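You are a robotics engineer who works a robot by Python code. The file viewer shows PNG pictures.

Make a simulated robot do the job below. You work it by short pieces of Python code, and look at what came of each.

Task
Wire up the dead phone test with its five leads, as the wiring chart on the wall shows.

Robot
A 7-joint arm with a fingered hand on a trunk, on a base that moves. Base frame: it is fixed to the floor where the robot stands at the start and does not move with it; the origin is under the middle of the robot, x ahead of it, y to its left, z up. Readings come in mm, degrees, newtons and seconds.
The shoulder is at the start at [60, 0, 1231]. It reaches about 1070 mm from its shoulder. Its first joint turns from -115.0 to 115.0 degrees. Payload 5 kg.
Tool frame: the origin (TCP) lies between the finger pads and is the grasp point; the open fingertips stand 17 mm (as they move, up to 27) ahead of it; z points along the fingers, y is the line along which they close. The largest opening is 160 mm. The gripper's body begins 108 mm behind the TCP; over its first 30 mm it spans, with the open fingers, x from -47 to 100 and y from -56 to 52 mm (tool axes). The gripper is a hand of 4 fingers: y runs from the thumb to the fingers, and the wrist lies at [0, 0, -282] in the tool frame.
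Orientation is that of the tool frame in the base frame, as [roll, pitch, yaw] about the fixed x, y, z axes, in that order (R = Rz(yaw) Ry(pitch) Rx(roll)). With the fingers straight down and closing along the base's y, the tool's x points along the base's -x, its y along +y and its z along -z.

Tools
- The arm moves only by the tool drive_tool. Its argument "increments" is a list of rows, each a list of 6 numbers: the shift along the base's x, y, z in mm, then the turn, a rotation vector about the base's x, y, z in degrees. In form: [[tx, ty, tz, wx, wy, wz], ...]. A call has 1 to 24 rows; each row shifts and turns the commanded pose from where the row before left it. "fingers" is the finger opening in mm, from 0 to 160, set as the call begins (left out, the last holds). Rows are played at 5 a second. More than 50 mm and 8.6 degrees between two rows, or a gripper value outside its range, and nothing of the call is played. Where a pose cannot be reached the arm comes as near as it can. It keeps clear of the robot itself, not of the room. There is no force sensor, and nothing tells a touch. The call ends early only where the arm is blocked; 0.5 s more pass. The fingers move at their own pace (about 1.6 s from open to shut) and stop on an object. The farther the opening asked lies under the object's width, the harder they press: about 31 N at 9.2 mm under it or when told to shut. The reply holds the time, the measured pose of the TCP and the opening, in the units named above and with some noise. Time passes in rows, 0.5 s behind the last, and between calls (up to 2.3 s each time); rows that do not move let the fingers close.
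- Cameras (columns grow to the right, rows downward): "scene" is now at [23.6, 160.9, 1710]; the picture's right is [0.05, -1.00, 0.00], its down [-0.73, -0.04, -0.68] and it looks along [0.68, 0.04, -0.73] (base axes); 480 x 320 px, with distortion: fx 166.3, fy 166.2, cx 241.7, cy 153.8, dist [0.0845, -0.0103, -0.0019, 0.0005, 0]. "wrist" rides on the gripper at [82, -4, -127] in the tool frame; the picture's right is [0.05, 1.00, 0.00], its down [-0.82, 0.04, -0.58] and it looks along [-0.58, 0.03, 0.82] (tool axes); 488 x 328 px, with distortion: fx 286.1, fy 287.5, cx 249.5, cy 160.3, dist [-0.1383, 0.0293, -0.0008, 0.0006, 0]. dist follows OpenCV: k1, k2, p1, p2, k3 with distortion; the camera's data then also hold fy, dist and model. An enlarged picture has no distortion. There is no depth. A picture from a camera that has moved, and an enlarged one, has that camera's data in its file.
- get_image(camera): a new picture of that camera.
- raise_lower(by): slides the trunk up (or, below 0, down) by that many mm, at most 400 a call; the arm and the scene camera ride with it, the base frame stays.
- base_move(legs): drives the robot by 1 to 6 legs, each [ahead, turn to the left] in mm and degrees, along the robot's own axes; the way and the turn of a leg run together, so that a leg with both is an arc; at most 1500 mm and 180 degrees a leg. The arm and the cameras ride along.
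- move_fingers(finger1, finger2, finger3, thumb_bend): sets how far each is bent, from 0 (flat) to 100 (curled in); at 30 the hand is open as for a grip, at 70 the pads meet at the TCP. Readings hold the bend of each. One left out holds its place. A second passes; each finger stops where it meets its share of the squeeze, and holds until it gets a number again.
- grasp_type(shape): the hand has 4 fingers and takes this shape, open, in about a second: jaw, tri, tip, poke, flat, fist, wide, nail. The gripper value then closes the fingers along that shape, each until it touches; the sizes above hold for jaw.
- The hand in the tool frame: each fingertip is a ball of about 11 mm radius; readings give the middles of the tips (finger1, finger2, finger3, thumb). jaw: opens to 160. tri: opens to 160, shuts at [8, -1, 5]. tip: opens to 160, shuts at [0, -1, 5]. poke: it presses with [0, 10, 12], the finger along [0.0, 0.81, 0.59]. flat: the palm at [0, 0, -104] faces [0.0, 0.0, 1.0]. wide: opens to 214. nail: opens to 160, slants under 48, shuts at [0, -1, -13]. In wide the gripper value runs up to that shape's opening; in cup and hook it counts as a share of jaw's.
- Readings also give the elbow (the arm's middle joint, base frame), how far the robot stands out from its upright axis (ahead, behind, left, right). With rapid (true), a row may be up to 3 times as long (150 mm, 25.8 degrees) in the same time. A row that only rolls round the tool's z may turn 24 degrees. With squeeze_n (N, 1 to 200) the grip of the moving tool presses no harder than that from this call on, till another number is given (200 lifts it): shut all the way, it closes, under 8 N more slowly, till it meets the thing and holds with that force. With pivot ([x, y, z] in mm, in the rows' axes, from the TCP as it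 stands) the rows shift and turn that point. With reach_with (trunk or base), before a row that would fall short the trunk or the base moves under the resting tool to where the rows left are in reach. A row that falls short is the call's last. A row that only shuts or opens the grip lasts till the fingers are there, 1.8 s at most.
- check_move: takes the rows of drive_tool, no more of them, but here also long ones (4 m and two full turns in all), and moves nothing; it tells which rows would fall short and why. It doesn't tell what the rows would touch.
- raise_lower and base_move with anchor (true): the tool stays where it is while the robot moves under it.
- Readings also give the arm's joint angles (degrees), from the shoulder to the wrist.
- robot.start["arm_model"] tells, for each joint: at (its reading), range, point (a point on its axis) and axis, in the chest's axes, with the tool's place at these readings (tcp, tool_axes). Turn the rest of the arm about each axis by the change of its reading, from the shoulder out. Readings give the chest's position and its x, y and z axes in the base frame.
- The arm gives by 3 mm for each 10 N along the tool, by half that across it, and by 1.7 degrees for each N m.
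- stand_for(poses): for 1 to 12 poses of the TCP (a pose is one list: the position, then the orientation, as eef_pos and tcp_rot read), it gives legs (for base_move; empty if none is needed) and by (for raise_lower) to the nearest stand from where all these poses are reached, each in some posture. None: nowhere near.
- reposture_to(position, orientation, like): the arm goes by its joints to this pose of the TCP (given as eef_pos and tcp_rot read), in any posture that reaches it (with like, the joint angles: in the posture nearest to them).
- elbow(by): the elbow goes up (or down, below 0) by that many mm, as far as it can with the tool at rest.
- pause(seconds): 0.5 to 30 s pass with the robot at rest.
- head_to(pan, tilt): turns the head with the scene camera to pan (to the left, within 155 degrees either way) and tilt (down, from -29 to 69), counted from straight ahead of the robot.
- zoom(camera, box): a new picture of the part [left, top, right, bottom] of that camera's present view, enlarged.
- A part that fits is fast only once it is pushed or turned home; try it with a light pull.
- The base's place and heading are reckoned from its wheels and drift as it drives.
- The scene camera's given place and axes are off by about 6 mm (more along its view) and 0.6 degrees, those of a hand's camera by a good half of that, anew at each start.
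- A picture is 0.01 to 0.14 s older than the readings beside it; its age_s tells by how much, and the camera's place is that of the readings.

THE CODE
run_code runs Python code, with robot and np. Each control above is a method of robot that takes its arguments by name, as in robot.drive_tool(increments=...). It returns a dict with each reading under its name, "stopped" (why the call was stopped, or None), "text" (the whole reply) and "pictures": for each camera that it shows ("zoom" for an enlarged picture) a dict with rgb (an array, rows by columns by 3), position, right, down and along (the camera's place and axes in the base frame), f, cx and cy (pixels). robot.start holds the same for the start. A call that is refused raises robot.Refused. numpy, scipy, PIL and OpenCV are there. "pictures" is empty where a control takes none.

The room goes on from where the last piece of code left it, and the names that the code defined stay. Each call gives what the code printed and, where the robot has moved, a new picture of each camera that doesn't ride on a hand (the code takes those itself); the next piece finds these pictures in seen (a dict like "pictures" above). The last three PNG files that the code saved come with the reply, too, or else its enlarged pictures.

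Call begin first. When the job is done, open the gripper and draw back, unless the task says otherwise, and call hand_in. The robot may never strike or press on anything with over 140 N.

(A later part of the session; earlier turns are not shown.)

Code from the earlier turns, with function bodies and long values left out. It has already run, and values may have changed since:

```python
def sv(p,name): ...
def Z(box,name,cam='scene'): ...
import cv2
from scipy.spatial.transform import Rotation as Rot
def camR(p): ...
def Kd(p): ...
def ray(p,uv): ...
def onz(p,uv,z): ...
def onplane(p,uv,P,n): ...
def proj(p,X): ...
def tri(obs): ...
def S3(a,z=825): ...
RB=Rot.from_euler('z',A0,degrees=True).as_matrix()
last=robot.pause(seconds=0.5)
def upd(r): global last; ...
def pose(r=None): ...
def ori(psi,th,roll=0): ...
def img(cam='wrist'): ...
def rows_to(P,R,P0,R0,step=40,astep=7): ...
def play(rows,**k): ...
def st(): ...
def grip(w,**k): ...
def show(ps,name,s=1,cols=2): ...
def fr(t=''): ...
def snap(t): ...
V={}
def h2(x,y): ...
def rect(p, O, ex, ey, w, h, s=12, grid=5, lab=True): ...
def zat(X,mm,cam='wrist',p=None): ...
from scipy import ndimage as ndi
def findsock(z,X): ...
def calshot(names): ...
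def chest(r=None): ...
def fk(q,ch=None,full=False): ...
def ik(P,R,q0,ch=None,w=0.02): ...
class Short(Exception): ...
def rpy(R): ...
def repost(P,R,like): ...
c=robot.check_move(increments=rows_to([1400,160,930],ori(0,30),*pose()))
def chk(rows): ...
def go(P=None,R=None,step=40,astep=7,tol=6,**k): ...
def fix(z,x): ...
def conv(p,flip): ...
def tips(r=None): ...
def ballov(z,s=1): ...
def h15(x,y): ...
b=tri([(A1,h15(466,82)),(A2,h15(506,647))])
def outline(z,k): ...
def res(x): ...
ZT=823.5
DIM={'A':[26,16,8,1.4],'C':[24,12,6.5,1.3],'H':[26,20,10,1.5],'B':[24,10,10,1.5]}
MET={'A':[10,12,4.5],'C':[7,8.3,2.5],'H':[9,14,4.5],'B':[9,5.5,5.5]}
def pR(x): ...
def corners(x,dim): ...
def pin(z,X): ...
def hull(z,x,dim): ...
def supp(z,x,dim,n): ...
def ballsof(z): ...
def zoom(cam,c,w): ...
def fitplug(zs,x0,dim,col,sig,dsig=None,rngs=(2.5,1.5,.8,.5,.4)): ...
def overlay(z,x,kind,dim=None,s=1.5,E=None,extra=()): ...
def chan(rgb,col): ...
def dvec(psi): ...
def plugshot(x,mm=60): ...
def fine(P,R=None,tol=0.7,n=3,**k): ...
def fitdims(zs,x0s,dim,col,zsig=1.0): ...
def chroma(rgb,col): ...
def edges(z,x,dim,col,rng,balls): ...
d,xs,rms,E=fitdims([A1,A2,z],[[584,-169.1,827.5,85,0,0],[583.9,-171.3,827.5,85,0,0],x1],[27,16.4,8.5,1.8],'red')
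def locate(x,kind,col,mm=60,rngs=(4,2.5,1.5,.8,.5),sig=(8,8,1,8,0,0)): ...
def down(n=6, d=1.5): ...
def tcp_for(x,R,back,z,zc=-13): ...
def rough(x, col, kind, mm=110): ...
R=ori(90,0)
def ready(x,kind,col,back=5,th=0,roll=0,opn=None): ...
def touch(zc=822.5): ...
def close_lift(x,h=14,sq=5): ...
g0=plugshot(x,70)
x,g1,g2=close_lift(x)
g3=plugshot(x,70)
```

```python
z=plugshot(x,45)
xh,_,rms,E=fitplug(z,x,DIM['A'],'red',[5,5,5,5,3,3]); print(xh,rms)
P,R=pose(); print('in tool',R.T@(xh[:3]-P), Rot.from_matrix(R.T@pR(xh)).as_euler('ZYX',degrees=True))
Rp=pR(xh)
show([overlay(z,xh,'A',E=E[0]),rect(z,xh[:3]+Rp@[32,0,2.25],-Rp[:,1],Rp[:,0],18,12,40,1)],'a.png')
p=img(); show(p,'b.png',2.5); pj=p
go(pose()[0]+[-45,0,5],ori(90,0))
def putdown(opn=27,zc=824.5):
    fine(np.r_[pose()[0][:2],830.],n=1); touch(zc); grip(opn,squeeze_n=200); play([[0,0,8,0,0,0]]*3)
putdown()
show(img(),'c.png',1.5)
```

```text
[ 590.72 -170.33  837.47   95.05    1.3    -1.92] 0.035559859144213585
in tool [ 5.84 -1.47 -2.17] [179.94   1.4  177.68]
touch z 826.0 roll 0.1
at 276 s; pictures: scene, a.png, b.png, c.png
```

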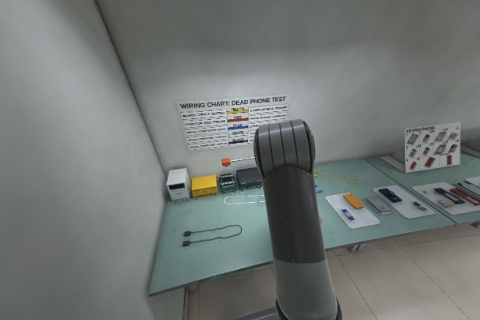

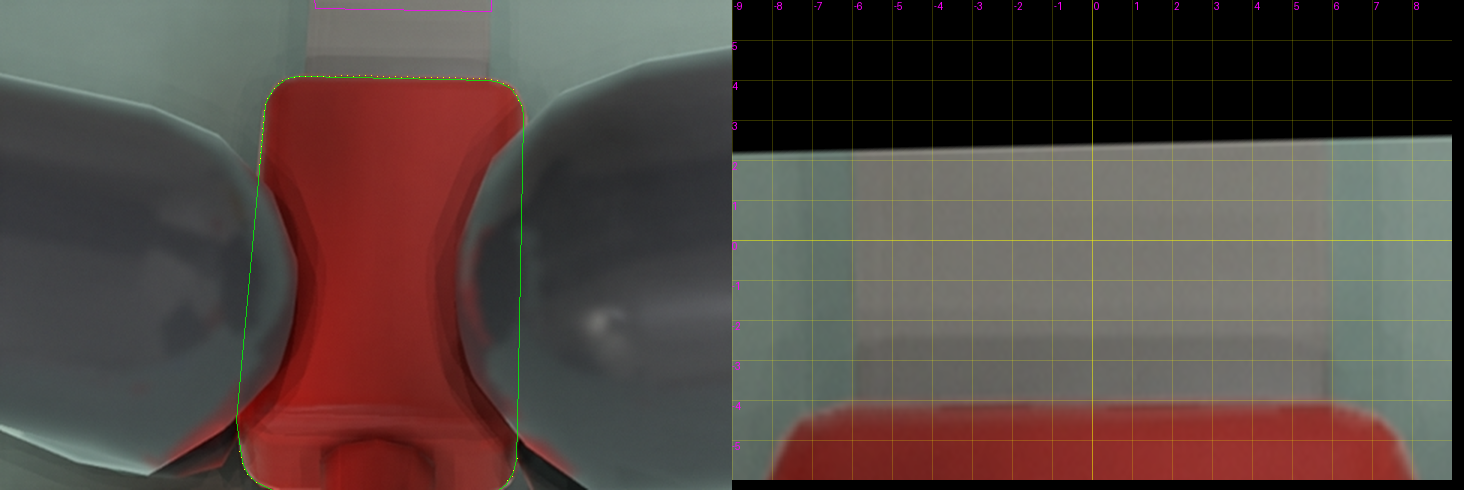

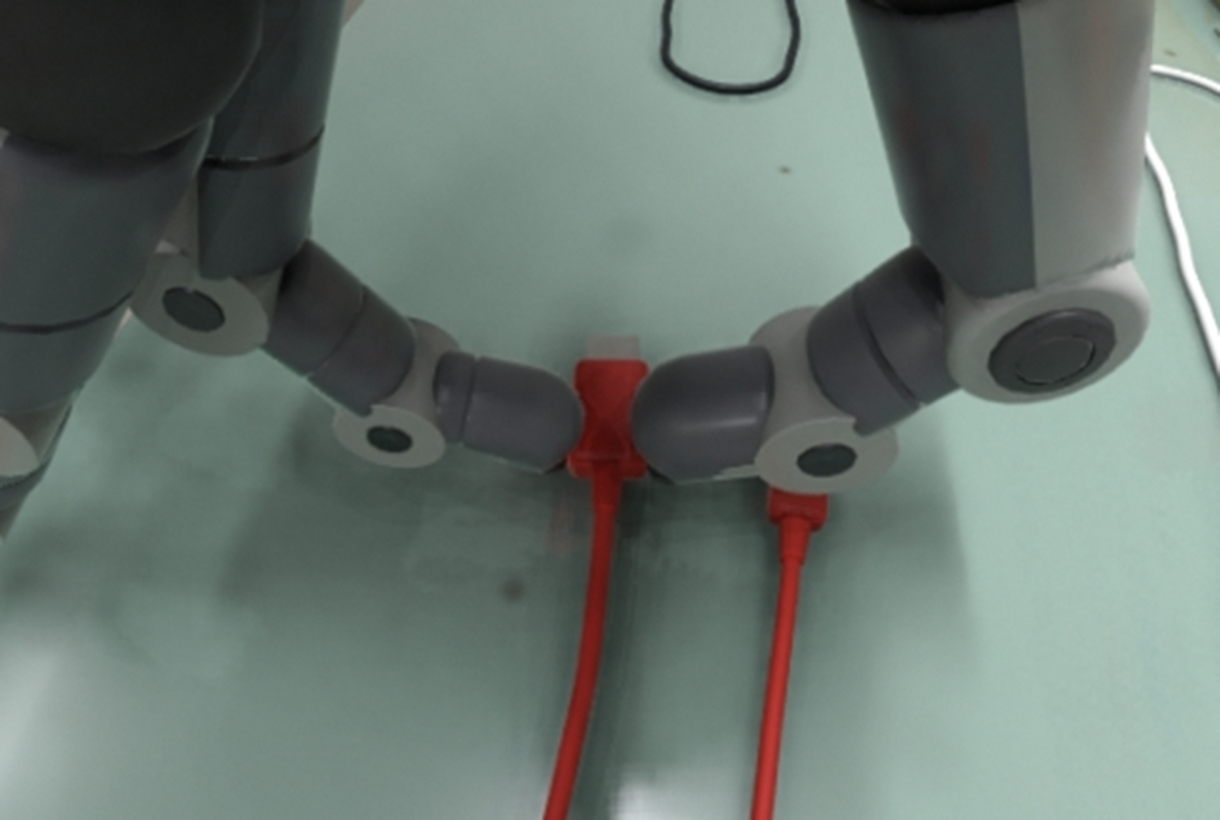

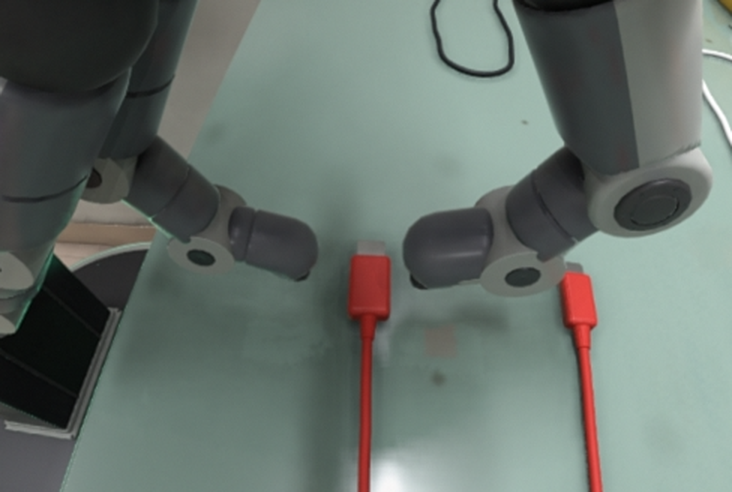

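```python
P,R=pj['pose']
for n,uv,xx in (('fDIP',(390,438),11),('fDIPin',(445,445),10),('fPIP',(193,308),12),('tDIP',(827,460),14),('tDIPout',(898,440),13),('tMID',(1052,353),16),('tMIDout',(1149,310),8),('tMIDbot',(1020,403),15)):
    X=onplane(pj,(uv[0]/2.5-.3,uv[1]/2.5-.3),P+R[:,0]*xx,R[:,0]); print(n,R.T@(X-P))
print('cam head',tri([(V[60],h2(553,748)),(V[-80],h2(296,84)),(V['a'],h2(450,195))]))
print('head FR',tri([(V[60],h2(606,722)),(V[-80],h2(331,59))]))
print('pole base',tri([(V[-220],h2(550,912)),(V[-360],h2(320,246))]))
print('pole top',tri([(V[-220],h2(548,705)),(V[-360],h2(298,50))]))
print('screen TL',tri([(V[-220],h2(697,720)),(V[-360],h2(416,46))]))
print('screen BL',tri([(V[-220],h2(670,937)),(V[-360],h2(418,270))]))
go([640,-170,900],ori(90,0)); go([720,-190,900],ori(0,0)); st()
grip(40); p=img(); show(p,'a.png',2); show(rect(p,[760,-190,831],[0,-1,0],[1,0,0],200,160,5,20),'b.png')
```

```text
fDIP [ 11.    38.92 -18.44]
fDIPin [ 10.    29.06 -15.46]
fPIP [ 12.    62.04 -53.39]
tDIP [ 14.   -40.87 -23.1 ]
tDIPout [ 13.   -51.98 -28.92]
tMID [ 16.   -64.63 -56.69]
tMIDout [  8.   -82.37 -58.93]
tMIDbot [ 15.   -66.52 -43.6 ]
cam head (array([932.73,  26.69, 994.3 ]), [0.2, 0.95, 0.93])
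head FR (array([ 919.33,    1.78, 1008.17]), [0.53, 0.53])
pole base (array([ 939.49, -256.17,  902.07]), [0.42, 0.42])
pole top (array([ 947.53, -248.03, 1015.78]), [2.12, 2.12])
screen TL (array([ 912.26, -320.02, 1013.73]), [0.32, 0.32])
screen BL (array([ 907.77, -320.92,  899.94]), [0.92, 0.92])
P [ 721.02 -189.58  900.8 ] z [ 0.   -0.01 -1.  ] y [ 0.01  1.   -0.01] w 27.4 q [-16.9, 46.6, -45.1, 95.3, -123.8, -63.9, 65.0] elb [ 453.2    26.71 1381.2 ] chest [  98.84  -32.67 1137.4 ]
at 281 s; pictures: scene, a.png
```

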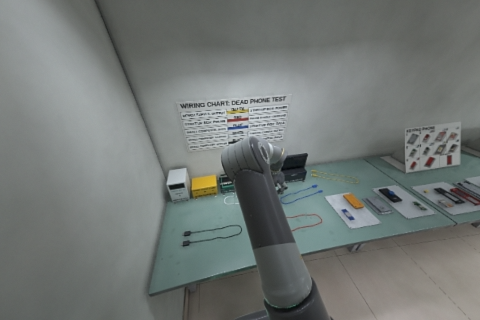

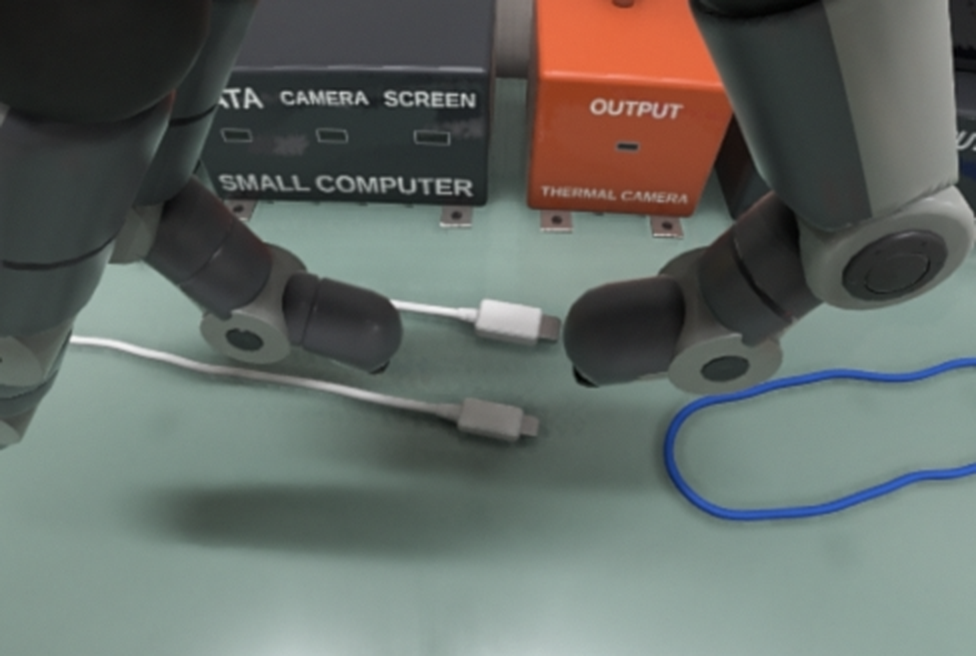

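```python
xA,rms,o1=locate([790.5,-191,0,-99,0,0],'A','white'); print(xA,rms)
xC,rms,o2=locate([743.5,-187,0,-99,0,0],'C','white'); print(xC,rms)
show([o1,o2],'a.png')
```

```text
[ 790.56 -194.06  832.42  -99.09    0.      0.  ] 0.06926364252705314
[ 747.05 -186.44  827.59 -101.07    0.      0.  ] 0.11065271157085033
at 281 s; pictures: a.png
```

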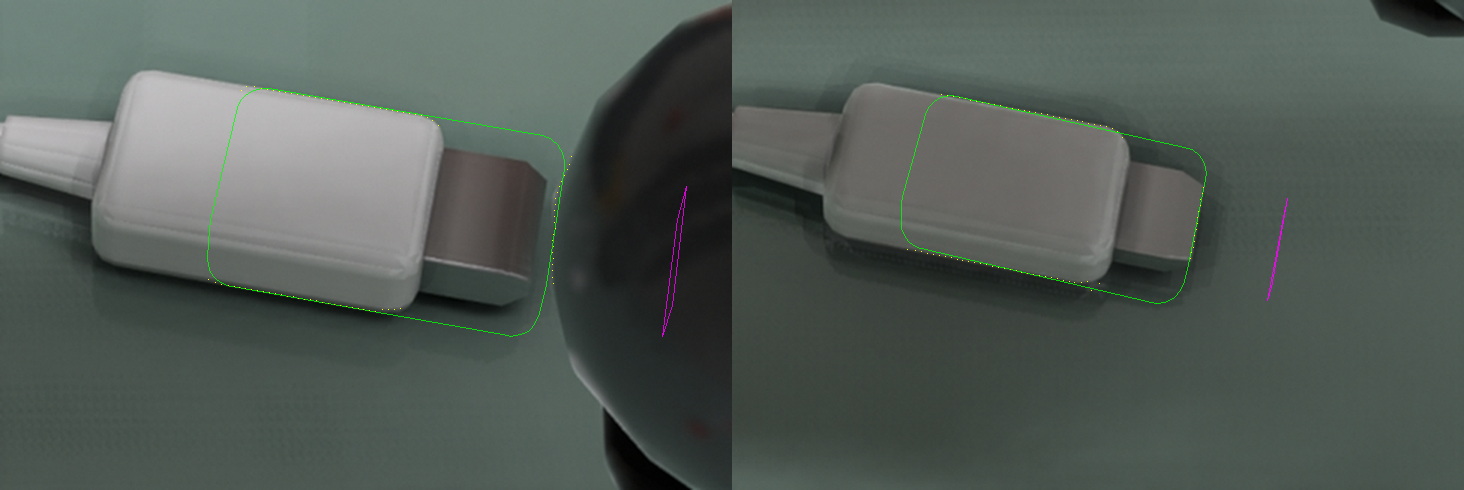

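```python
def coarse(z,x,dim,col,rng=14,arng=12):
    g=chroma(z['rgb'],col); g=cv2.GaussianBlur(g,(0,0),3); gy,gx=np.gradient(g); best=(-1e9,x)
    lim=np.percentile(np.hypot(gx,gy),97)
    for da in np.arange(-arng,arng+1,3):
        y=x.copy(); y[3]+=da; uv,_=hull(z,y,dim); uv=np.vstack([uv,uv[:1]]); s=np.r_[0,np.cumsum(np.linalg.norm(np.diff(uv,axis=0),axis=1))]
        t=np.arange(0,s[-1],8.); f=lambda t:np.c_[np.interp(t%s[-1],s,uv[:,0]),np.interp(t%s[-1],s,uv[:,1])]
        p=f(t); tg=f(t+2)-f(t-2); n=np.c_[tg[:,1],-tg[:,0]]; n/=np.linalg.norm(n,axis=1)[:,None]
        if np.mean(np.sum(n*(p-p.mean(0)),1))<0: n=-n
        D=np.array([[a,b,0] for a in np.arange(-rng,rng,.6) for b in np.arange(-rng,rng,.6)]); c=y[:3]+pR(y)[:,0]*dim[0]/2
        sh=pin(z,c+D)-pin(z,c); xy=p[None]+sh[:,None]
        v=-(ndi.map_coordinates(gx,[xy[...,1],xy[...,0]],order=1)*n[:,0]+ndi.map_coordinates(gy,[xy[...,1],xy[...,0]],order=1)*n[:,1])
        sc=np.clip(v,-lim,lim).mean(1); k=np.argmax(sc)
        if sc[k]>best[0]: y[:3]+=D[k]; best=(sc[k],y)
    return best[1]
def locate(x,kind,col,mm=70,rngs=(1.5,1,.6,.5),sig=(5,5,1,5,0,0),rng=12):
    x=np.array(x,float); x[2]=ZT+DIM[kind][2]/2; x[4:]=0
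    z=plugshot(x,mm); x=coarse(z,x,DIM[kind],col,rng); x1,_,rms,E=fitplug(z,x,DIM[kind],col,list(sig),rngs=rngs)
    global zlast; zlast=z
    return x1,rms,overlay(z,x1,kind,E=E[0])
MET['A'][0]=9; MET['C'][0]=6.7
xA,rms,o1=locate([790.5,-188,0,-99,0,0],'A','white'); print(xA,rms); zA=zlast
xC,rms,o2=locate([746,-182,0,-99,0,0],'C','white'); print(xC,rms); zC=zlast
o=[o1,o2]
for z,x,k in ((zA,xA,'A'),(zC,xC,'C')):
    Rp=pR(x); o.append(rect(z,x[:3]+Rp@[DIM[k][0],0,MET[k][2]/2],Rp[:,0],Rp[:,1],28,18,26,1))
show(o,'a.png')
```

```text
[ 794.65 -184.4   829.29  -99.99    0.      0.  ] 0.059198709502506205
[ 747.33 -179.84  828.42  -99.01    0.      0.  ] 0.012359822573855529
at 281 s; pictures: a.png
```

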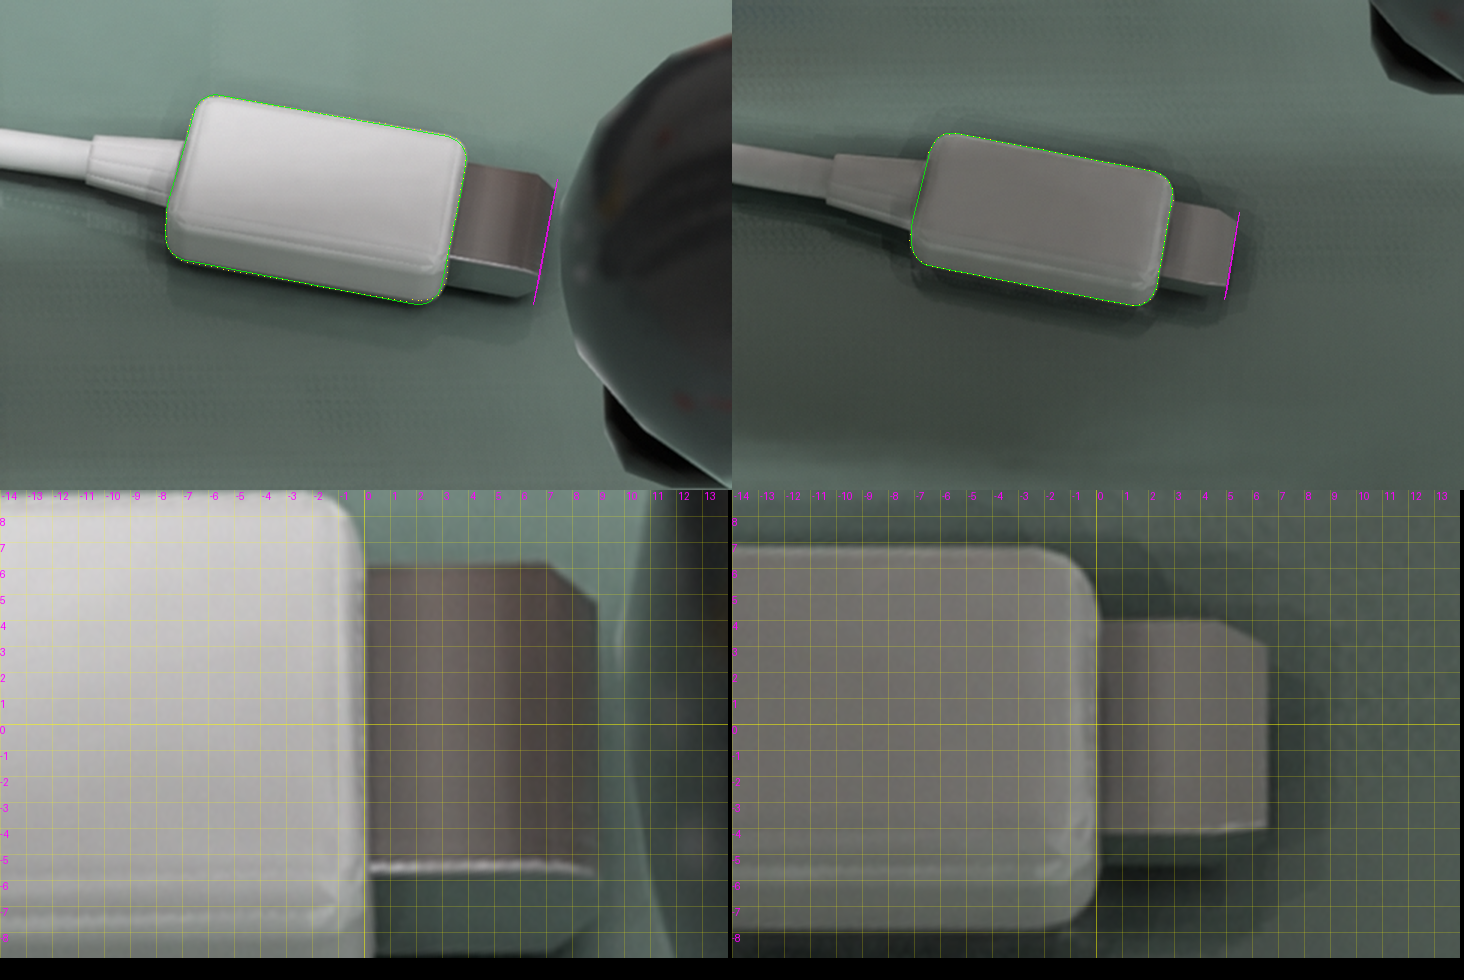

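```python
grip(3,squeeze_n=200)
R=ori(-6,0,1)
go([768,-195,850],R); fine([768,-195,840],R); fine([768,-195,827.5],R,n=2); a=img()
go([690,-190,827.5],R,step=10); b=img()
go([695,-190,860],R)
R=ori(3,0,1); go([816,-200,860],R); fine([816,-200,840],R); fine([816,-200,827.5],R,n=2); c=img()
go([740,-192,827.5],R,step=10)
go([745,-192,860],R); grip(40); go([680,-185,900],ori(0,0)); d=img()
show([a,b,c,d],'a.png',1.5); show(rect(d,[720,-190,831],[0,-1,0],[1,0,0],200,160,5,20),'b.png')
```

```text
t: 290.4
eef_pos: [720.8, 43.0, 827.6]
tcp_rot: [178.3, 0.1, -169.7]
width: 0.0
shape: nail
bend: [24.0, 77.0, 19.0, 87.0]
fingertips: [[30.4, 98.4, 2.5], [-0.3, 4.4, -13.6], [-30.4, 105.1, -0.5], [0.4, -10.2, -14.3]]
joint angles: [-14.0, 50.6, -40.8, 100.3, -119.4, -55.3, 62.7]
elbow: [443.0, 164.9, 1361.2]
joints allow a turn about the tool's z of: [110.0, -260.0]
trunk travel left (down, up): [-747.0, 243.0]
robot x, y, heading: [102.4, 0.1, 18.3]
stands out: [662.0, 302.0, 345.0, 345.0]
chest position: [104.0, -0.0, 1138.9]
chest axes: [[0.9508, 0.31, 0.0002], [-0.31, 0.9508, 0.0], [-0.0002, -0.0001, 1.0]]
head pan, tilt: [-12.0, 34.9]
Traceback (most recent call last):
  File "code45", line 4, in <module>
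    go([690,-190,827.5],R,step=10); b=img()
    ~~^^^^^^^^^^^^^^^^^^^^^^^^^^^^
  File "code19", line 17, in go
    print(r['text']); raise Short('err %s %.1f'%(e,ea))
                      ^^^^^^^^^^^^^^^^^^^^^^^^^^^^^^^^^
Short: err [-7.52 -3.28 -0.1 ] 2.2
at 290 s; pictures: scene
```

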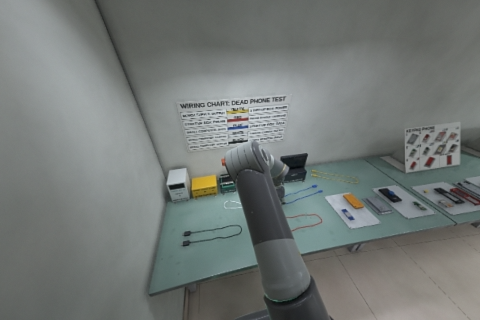

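```python
play([[0,0,10,0,0,0]]*3); grip(40); go([680,-185,900],ori(0,0)); d=img()
show([a,d],'a.png',1.5); show(rect(d,[720,-150,831],[0,-1,0],[1,0,0],300,200,4,20),'b.png')
```

```text
at 294 s; pictures: scene, a.png
```

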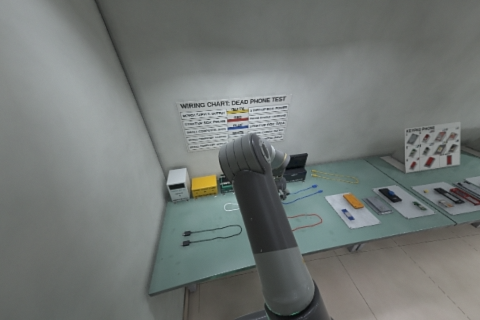

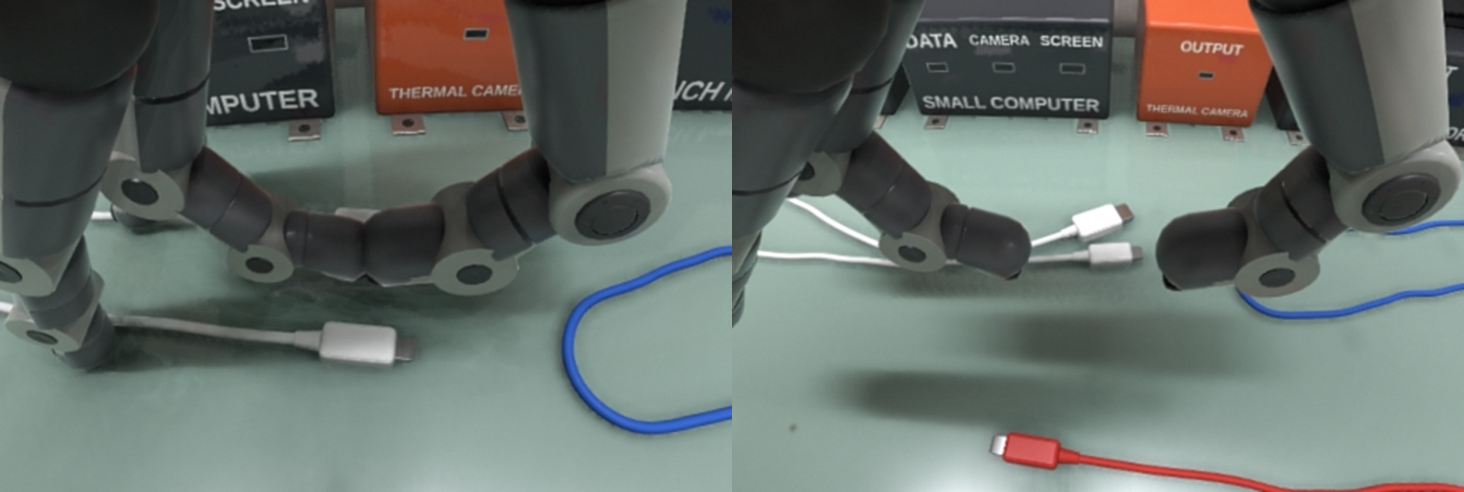

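```python
grip(160); go([690,-170,930],ori(0,0)); d=img()
show([rect(d,[740,-140,829],[0,-1,0],[1,0,0],320,200,4,20)],'a.png')
z=zat([745,-190,828],110,p=d); show([rect(z,[745,-190,830],[0,-1,0],[1,0,0],100,70,10,10)],'b.png')
```

```text
at 296 s; pictures: scene, a.png, b.png
```

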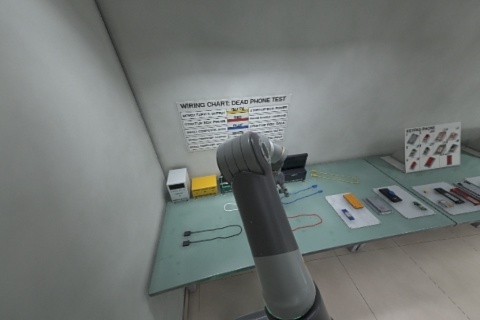

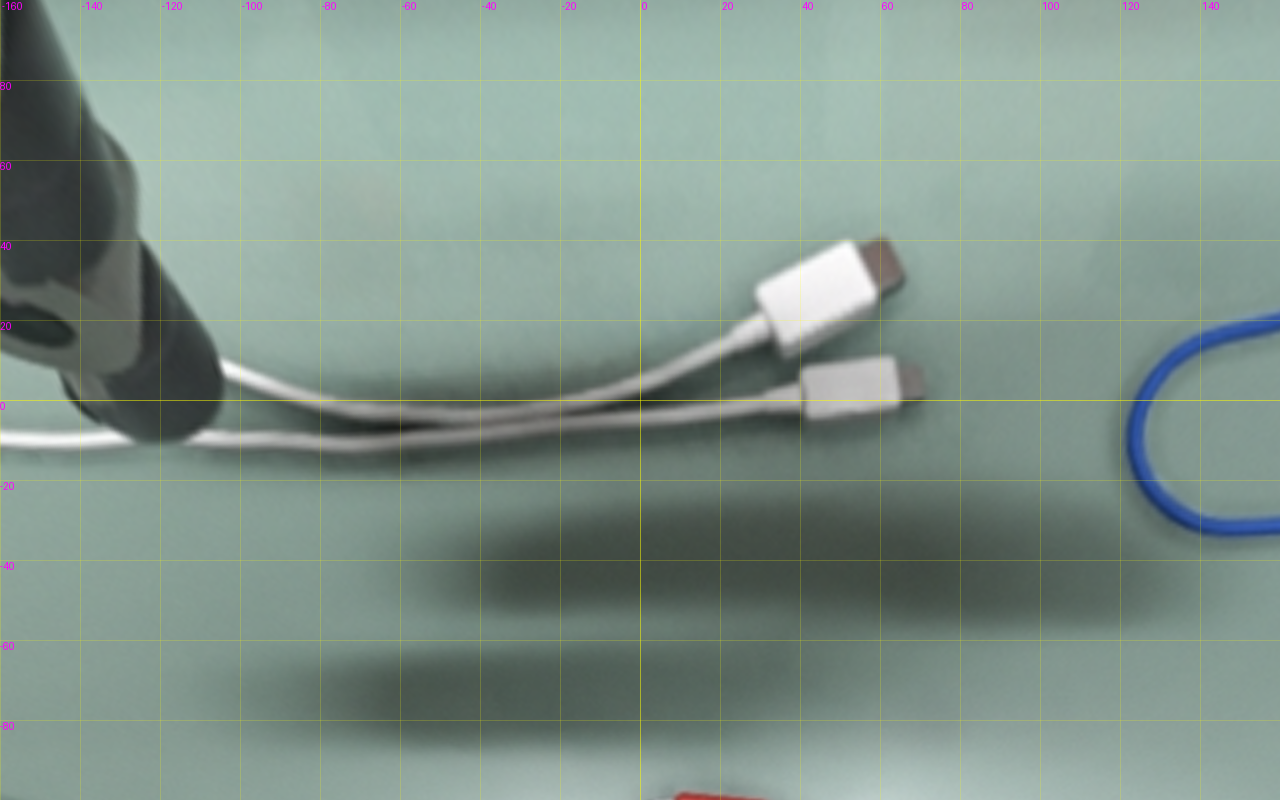

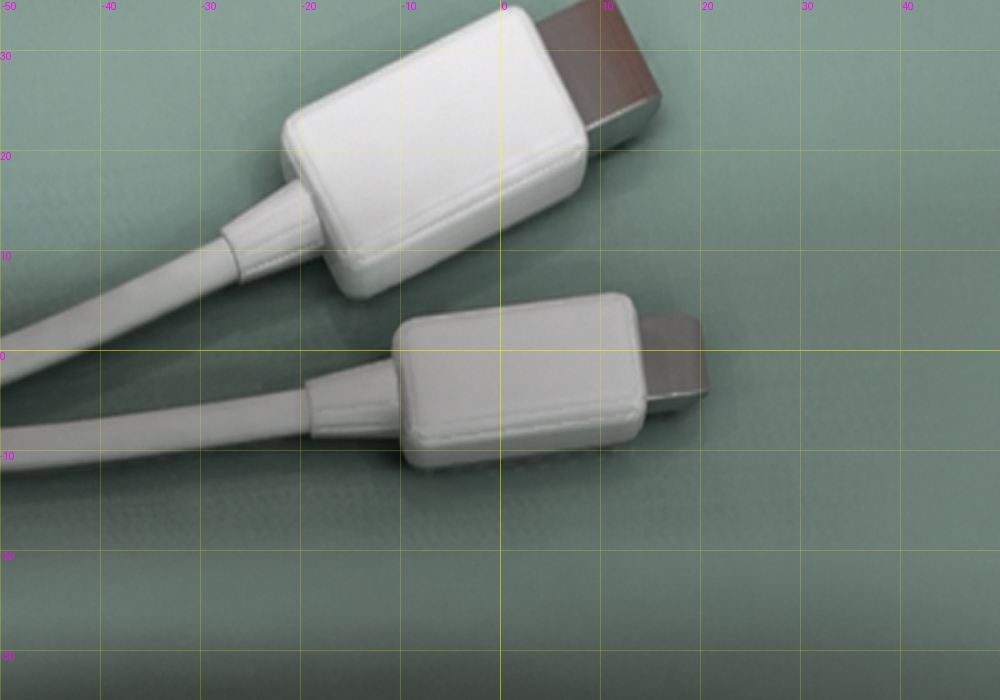

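```python
upd(robot.grasp_type(shape='tip')); grip(12); fr()
def fdrag(c,d,psi=0,zp=843.5,steps=8):
    R=ori(psi,0); t=np.array(last['fingertips'][1]); P=np.r_[c,0]-R@np.array([t[0],t[1],0])
    P[2]=865; go(P,R); P[2]=852; fine(P,R,n=2); a=zat(np.r_[c,830],80)
    play([[0,0,(zp-pose()[0][2])/3,0,0,0]]*3+[[0]*6]); print('pressed',pose()[0]); b=zat(np.r_[c,830],80)
    n=int(np.ceil(np.linalg.norm(d)/steps)); play([list(RB@np.r_[np.array(d)/n,0])+[0,0,0]]*n+[[0]*6]); print(pose()[0]); e=zat(np.r_[np.array(c)+d,830],80)
    play([[0,0,10,0,0,0]]*3); return [a,b,e]
o=fdrag([742,-190],[-30,0]); show(o+[img()],'a.png',1.5)
```

```text
tip 12.7 [[29.4, 124.7, -14.4], [0.4, 14.9, 6.4], [-30.2, 120.1, -11.6], [-0.8, -19.3, 3.8]] [1.0, 68.0, 4.0, 66.0]
pressed [ 742.03 -204.37  845.2 ]
[ 712.05 -203.25  843.2 ]
at 305 s; pictures: scene, a.png
```

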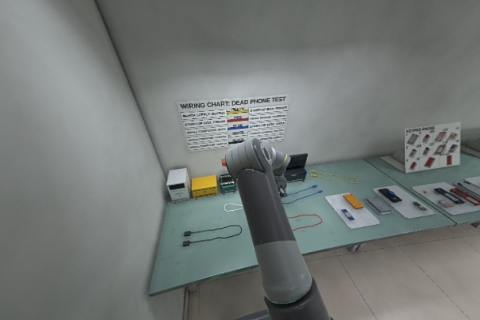

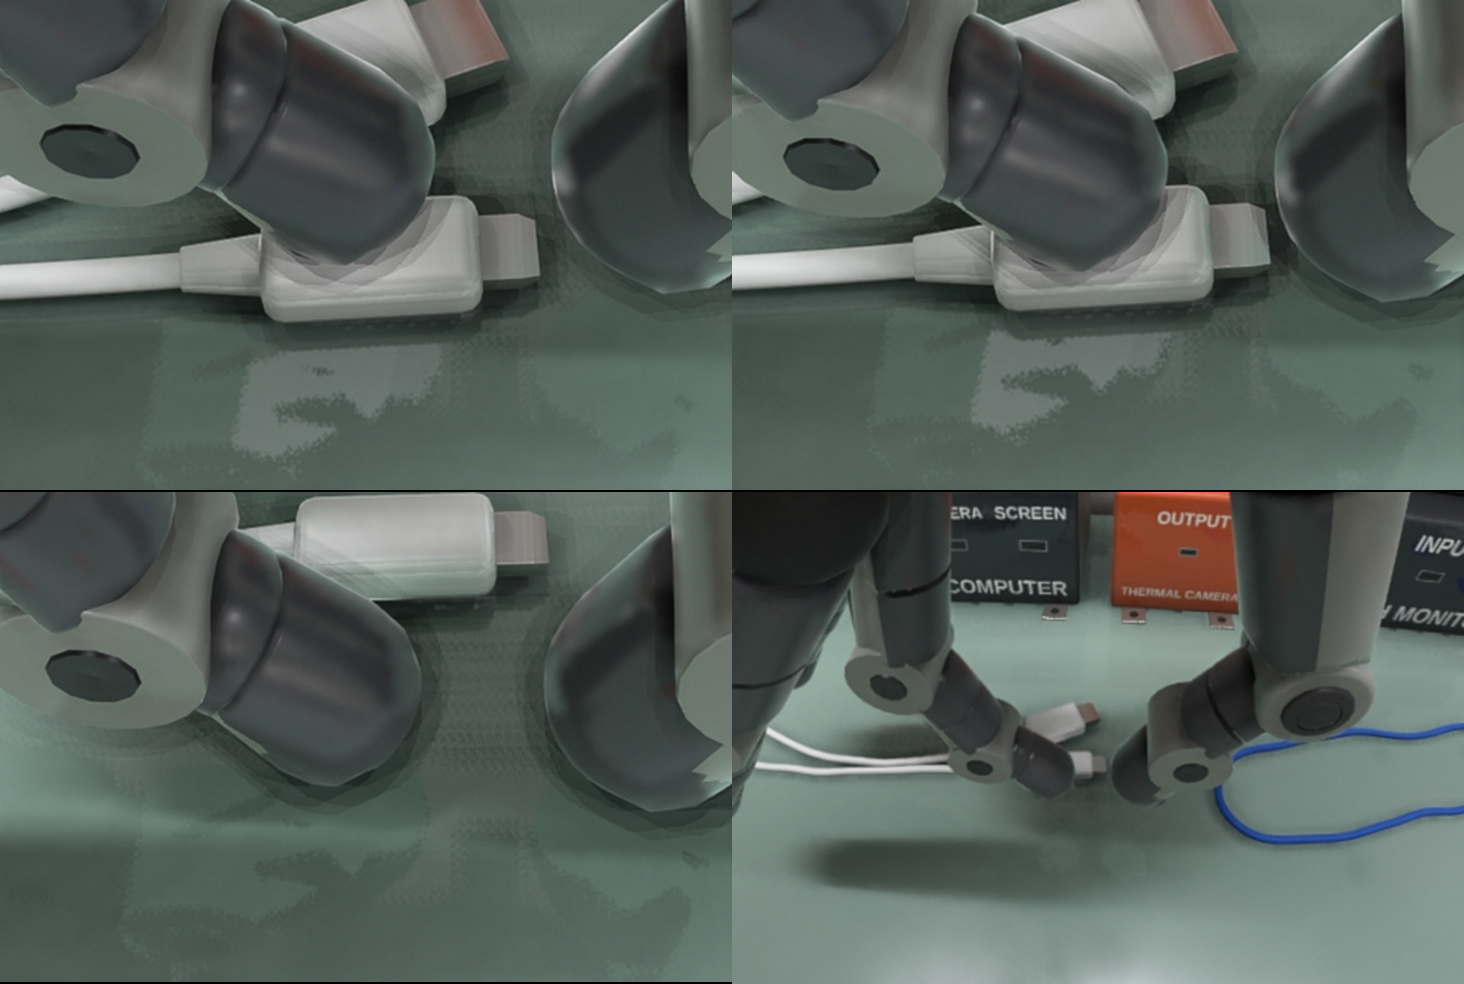

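```python
upd(robot.grasp_type(shape='nail')); grip(45); upd(robot.pause(seconds=.5)); fr()
xA,rms,o1=locate([760,-171,0,-63,0,0],'A','white'); print(xA,rms)
R=ori(-10,0,7); nail=np.array([0,-25,0.])
def nailgo(c,z,**k): 
    P=np.r_[c,0]-R@nail; P[2]=z; return P
c0=np.array([769,-213.])
go(nailgo(c0,855),R); fine(nailgo(c0,838),R,n=2); a=zat(np.r_[c0,828]+[0,15,0],90)
fine(nailgo(c0,831),R,n=2); play([[0,0,-2,0,0,0]]*2+[[0]*6]); print(pose()[0]); b=zat(np.r_[c0,828]+[0,15,0],90)
play([list(RB@np.array([2.2,4.5,0]))+[0,0,0]]*4+[[0]*6]); print(pose()[0]); c=zat(np.r_[c0,828]+[5,25,0],90)
show([a,b,c],'a.png',1.5)
```

```text
nail 47.3 [[29.9, 124.1, -14.5], [-0.1, 32.4, -12.3], [-30.2, 123.6, -14.6], [0.4, -34.5, -14.0]] [2.0, 63.0, 2.0, 47.0]
[ 759.22 -170.2   829.47  -64.28    0.      0.  ] 0.03486918951343451
[ 773.99 -188.13  828.5 ]
[ 782.1  -171.01  828.2 ]
at 314 s; pictures: scene, a.png
```

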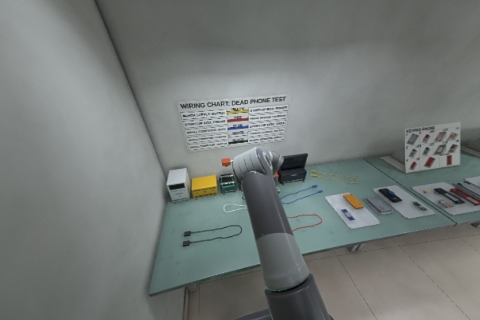

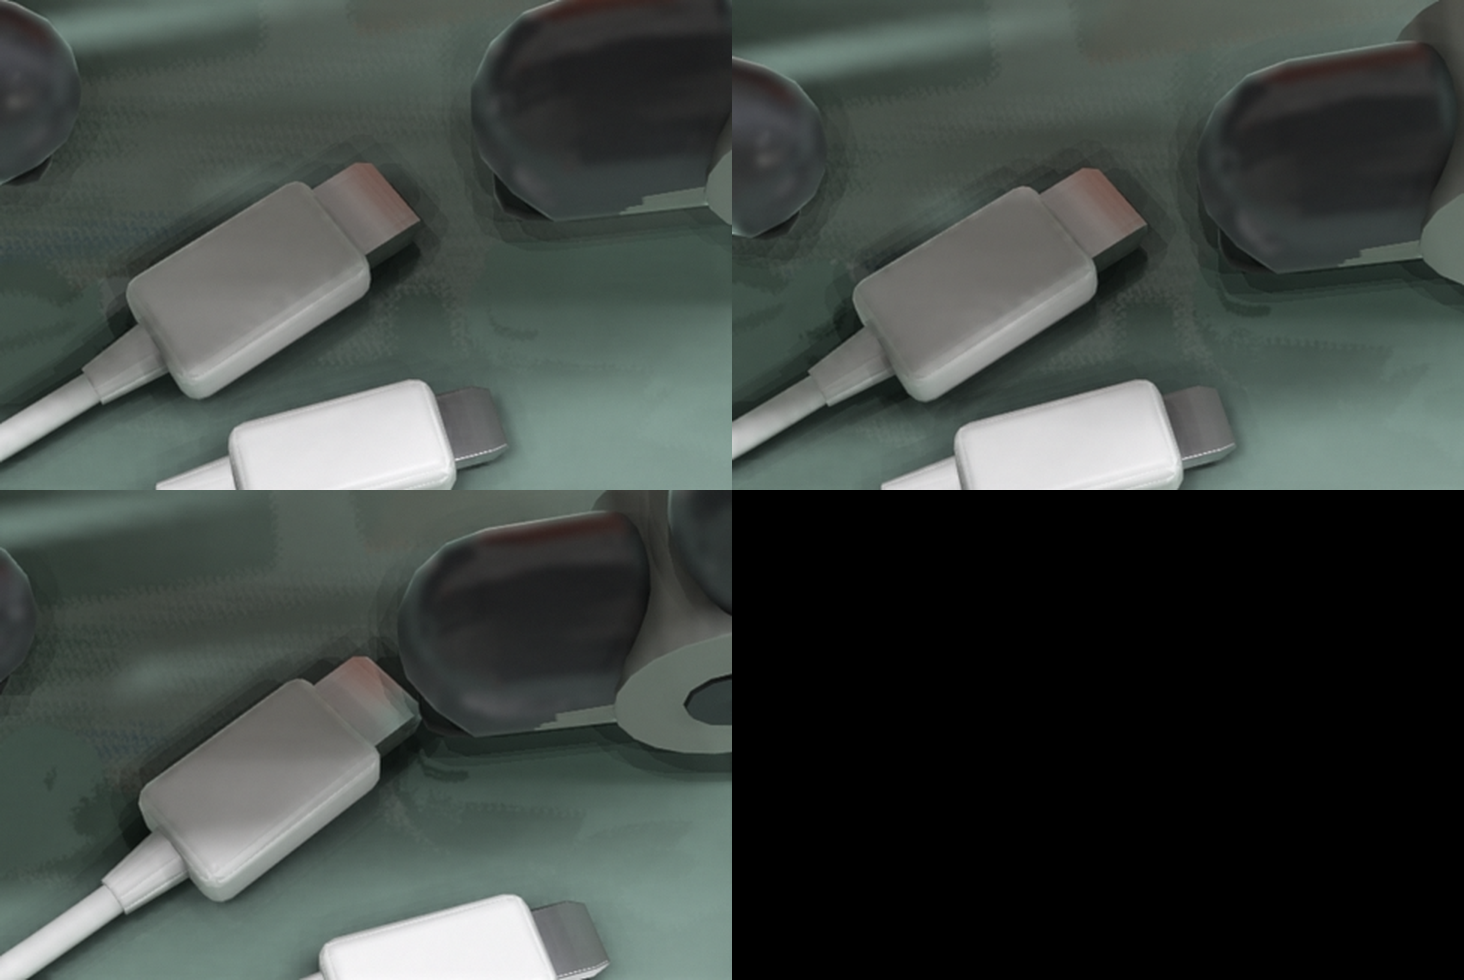

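```python
play([list(RB@np.array([1.8,4.0,0]))+[0,0,0]]*7+[[0]*6]); print(pose()[0]); c=zat([775,-155,828],90)
play([list(RB@np.array([0,-4.0,0]))+[0,0,0]]+[[0,0,10,0,0,0]]*3)
grip(120); go([700,-150,900],ori(0,0)); d=img()
show([c,rect(d,[760,-140,829],[0,-1,0],[1,0,0],180,120,4,20)],'a.png',1.2)
```

```text
[ 794.01 -142.83  828.6 ]
at 319 s; pictures: scene, a.png
```

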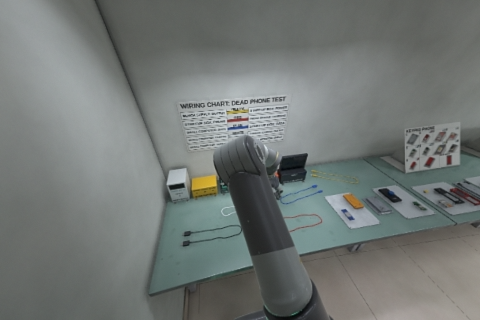

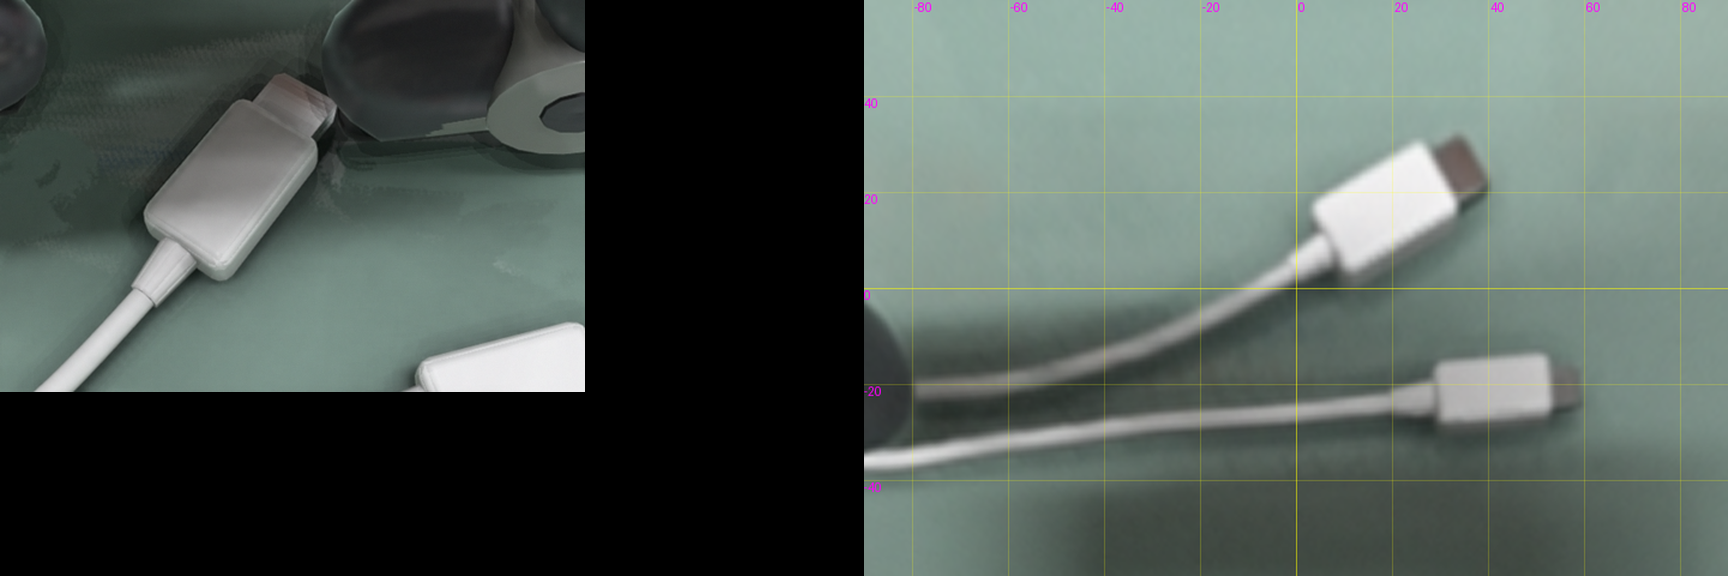

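```python
xC,rms,o=locate([738,-169,0,-86,0,0],'C','white'); print(xC,rms)
grip(47); R=ori(-87,0,0)
go([700,-178,880],R); st()
xC,rms,o=locate(xC,'C','white'); print(xC,rms); fr()
P=np.array([xC[0]-14,xC[1]-10,845.]); go(P,R); P[2]=835; fine(P,R); print(tips()); a=zat(xC[:3]+[0,-12,0],100)
show([o,a,img()],'a.png')
```

```text
[ 738.44 -168.39  827.22  -86.      0.      0.  ] 0.04986264662639626
P [ 696.98 -175.05  879.4 ] z [-0.01 -0.   -1.  ] y [ 1.    0.05 -0.01] w 47.9 q [-25.2, 51.4, -54.9, 100.9, -112.0, -65.6, 144.4] elb [ 457.82   68.17 1357.6 ] chest [  99.13  -33.4  1137.3 ]
[ 739.12 -169.34  828.2   -85.73    0.      0.  ] 0.03748550349540247
 nail 47.9 [[30.0, 123.8, -15.2], [-0.4, 34.3, -11.0], [-30.6, 119.1, -9.7], [0.5, -35.2, -13.2]] [1.0, 62.0, 5.0, 46.0]
[[ 847.35 -143.6   851.18]
 [ 759.4  -178.17  846.62]
 [ 845.53 -204.34  845.56]
 [ 689.93 -180.55  848.58]]
at 326 s; pictures: scene, a.png
```

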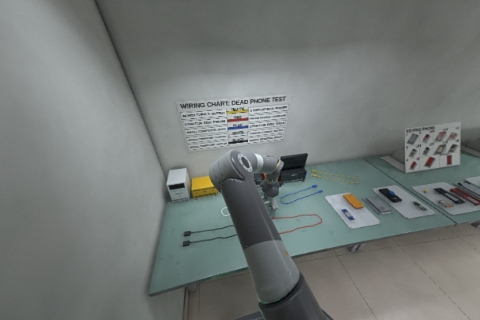

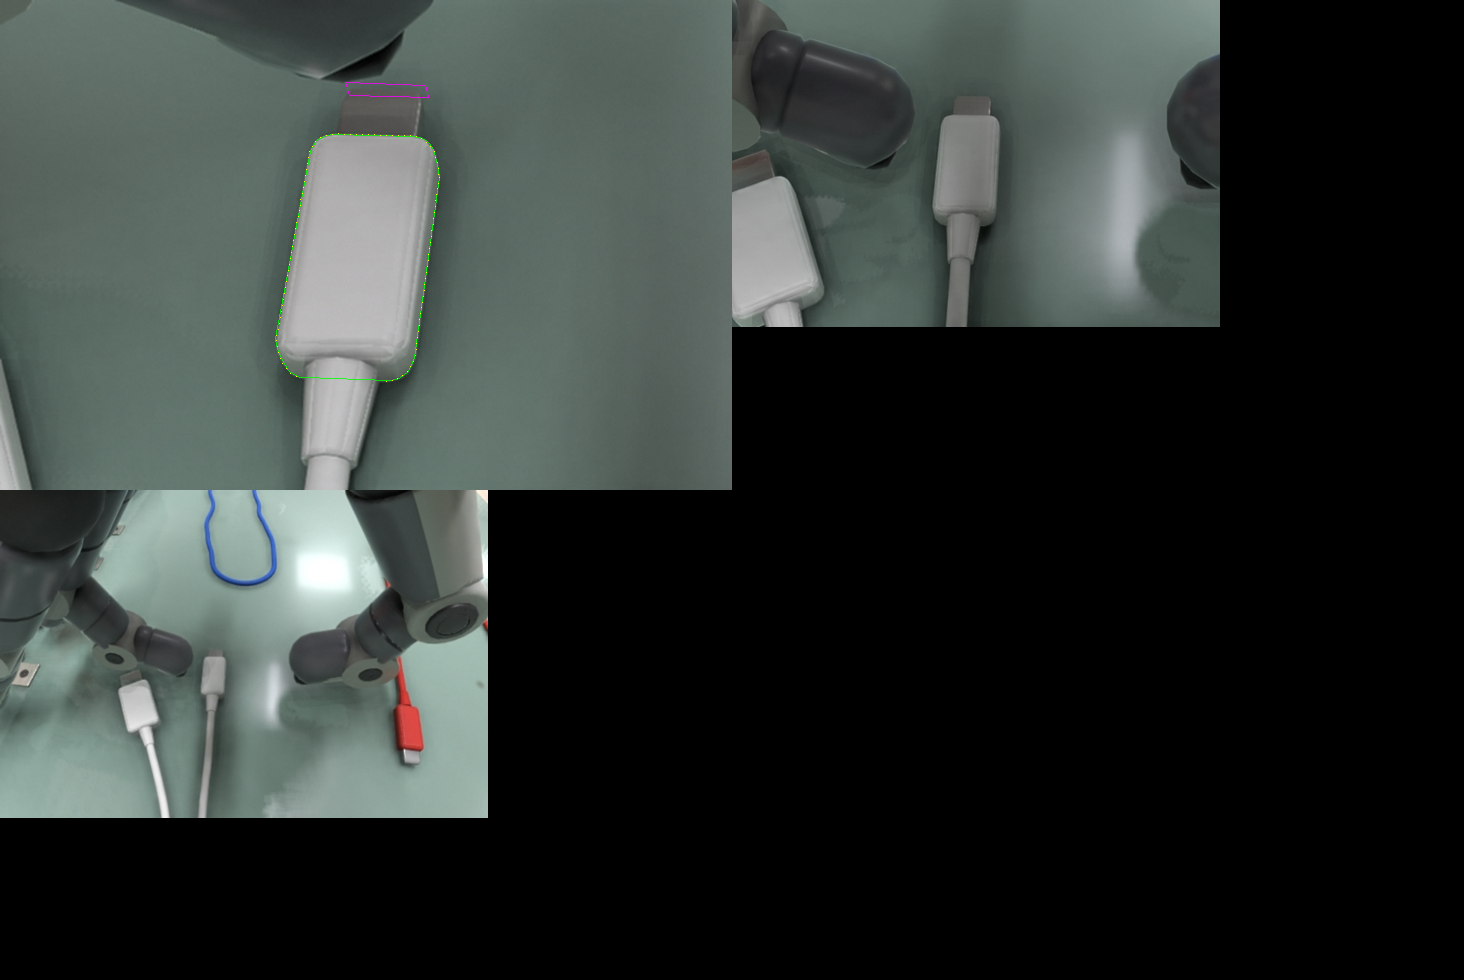

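```python
fine(np.r_[P[:2],829.5],R,n=1); touch(824); a=zat(xC[:3]+[0,-12,0],100)
play([list(RB@np.array([-4.,0,0]))+[0,0,0]]*9+[[0]*6]); print(pose()[0]); b=zat(xC[:3]+[-30,-12,0],100)
play([list(RB@np.array([3.,0,0]))+[0,0,0]]+[[0,0,8,0,0,0]]*3)
grip(23); xC[0]-=30
go(tcp_for(xC,R,5,850),R); xC,rms,o=locate(xC,'C','white'); print(xC,rms)
show([a,b,o,img()],'a.png')
```

```text
touch z 824.6 roll 0.0
[ 687.78 -179.89  825.8 ]
[ 710.43 -169.27  827.9   -93.04    0.      0.  ] 0.033092795253031326
at 333 s; pictures: scene, a.png
```

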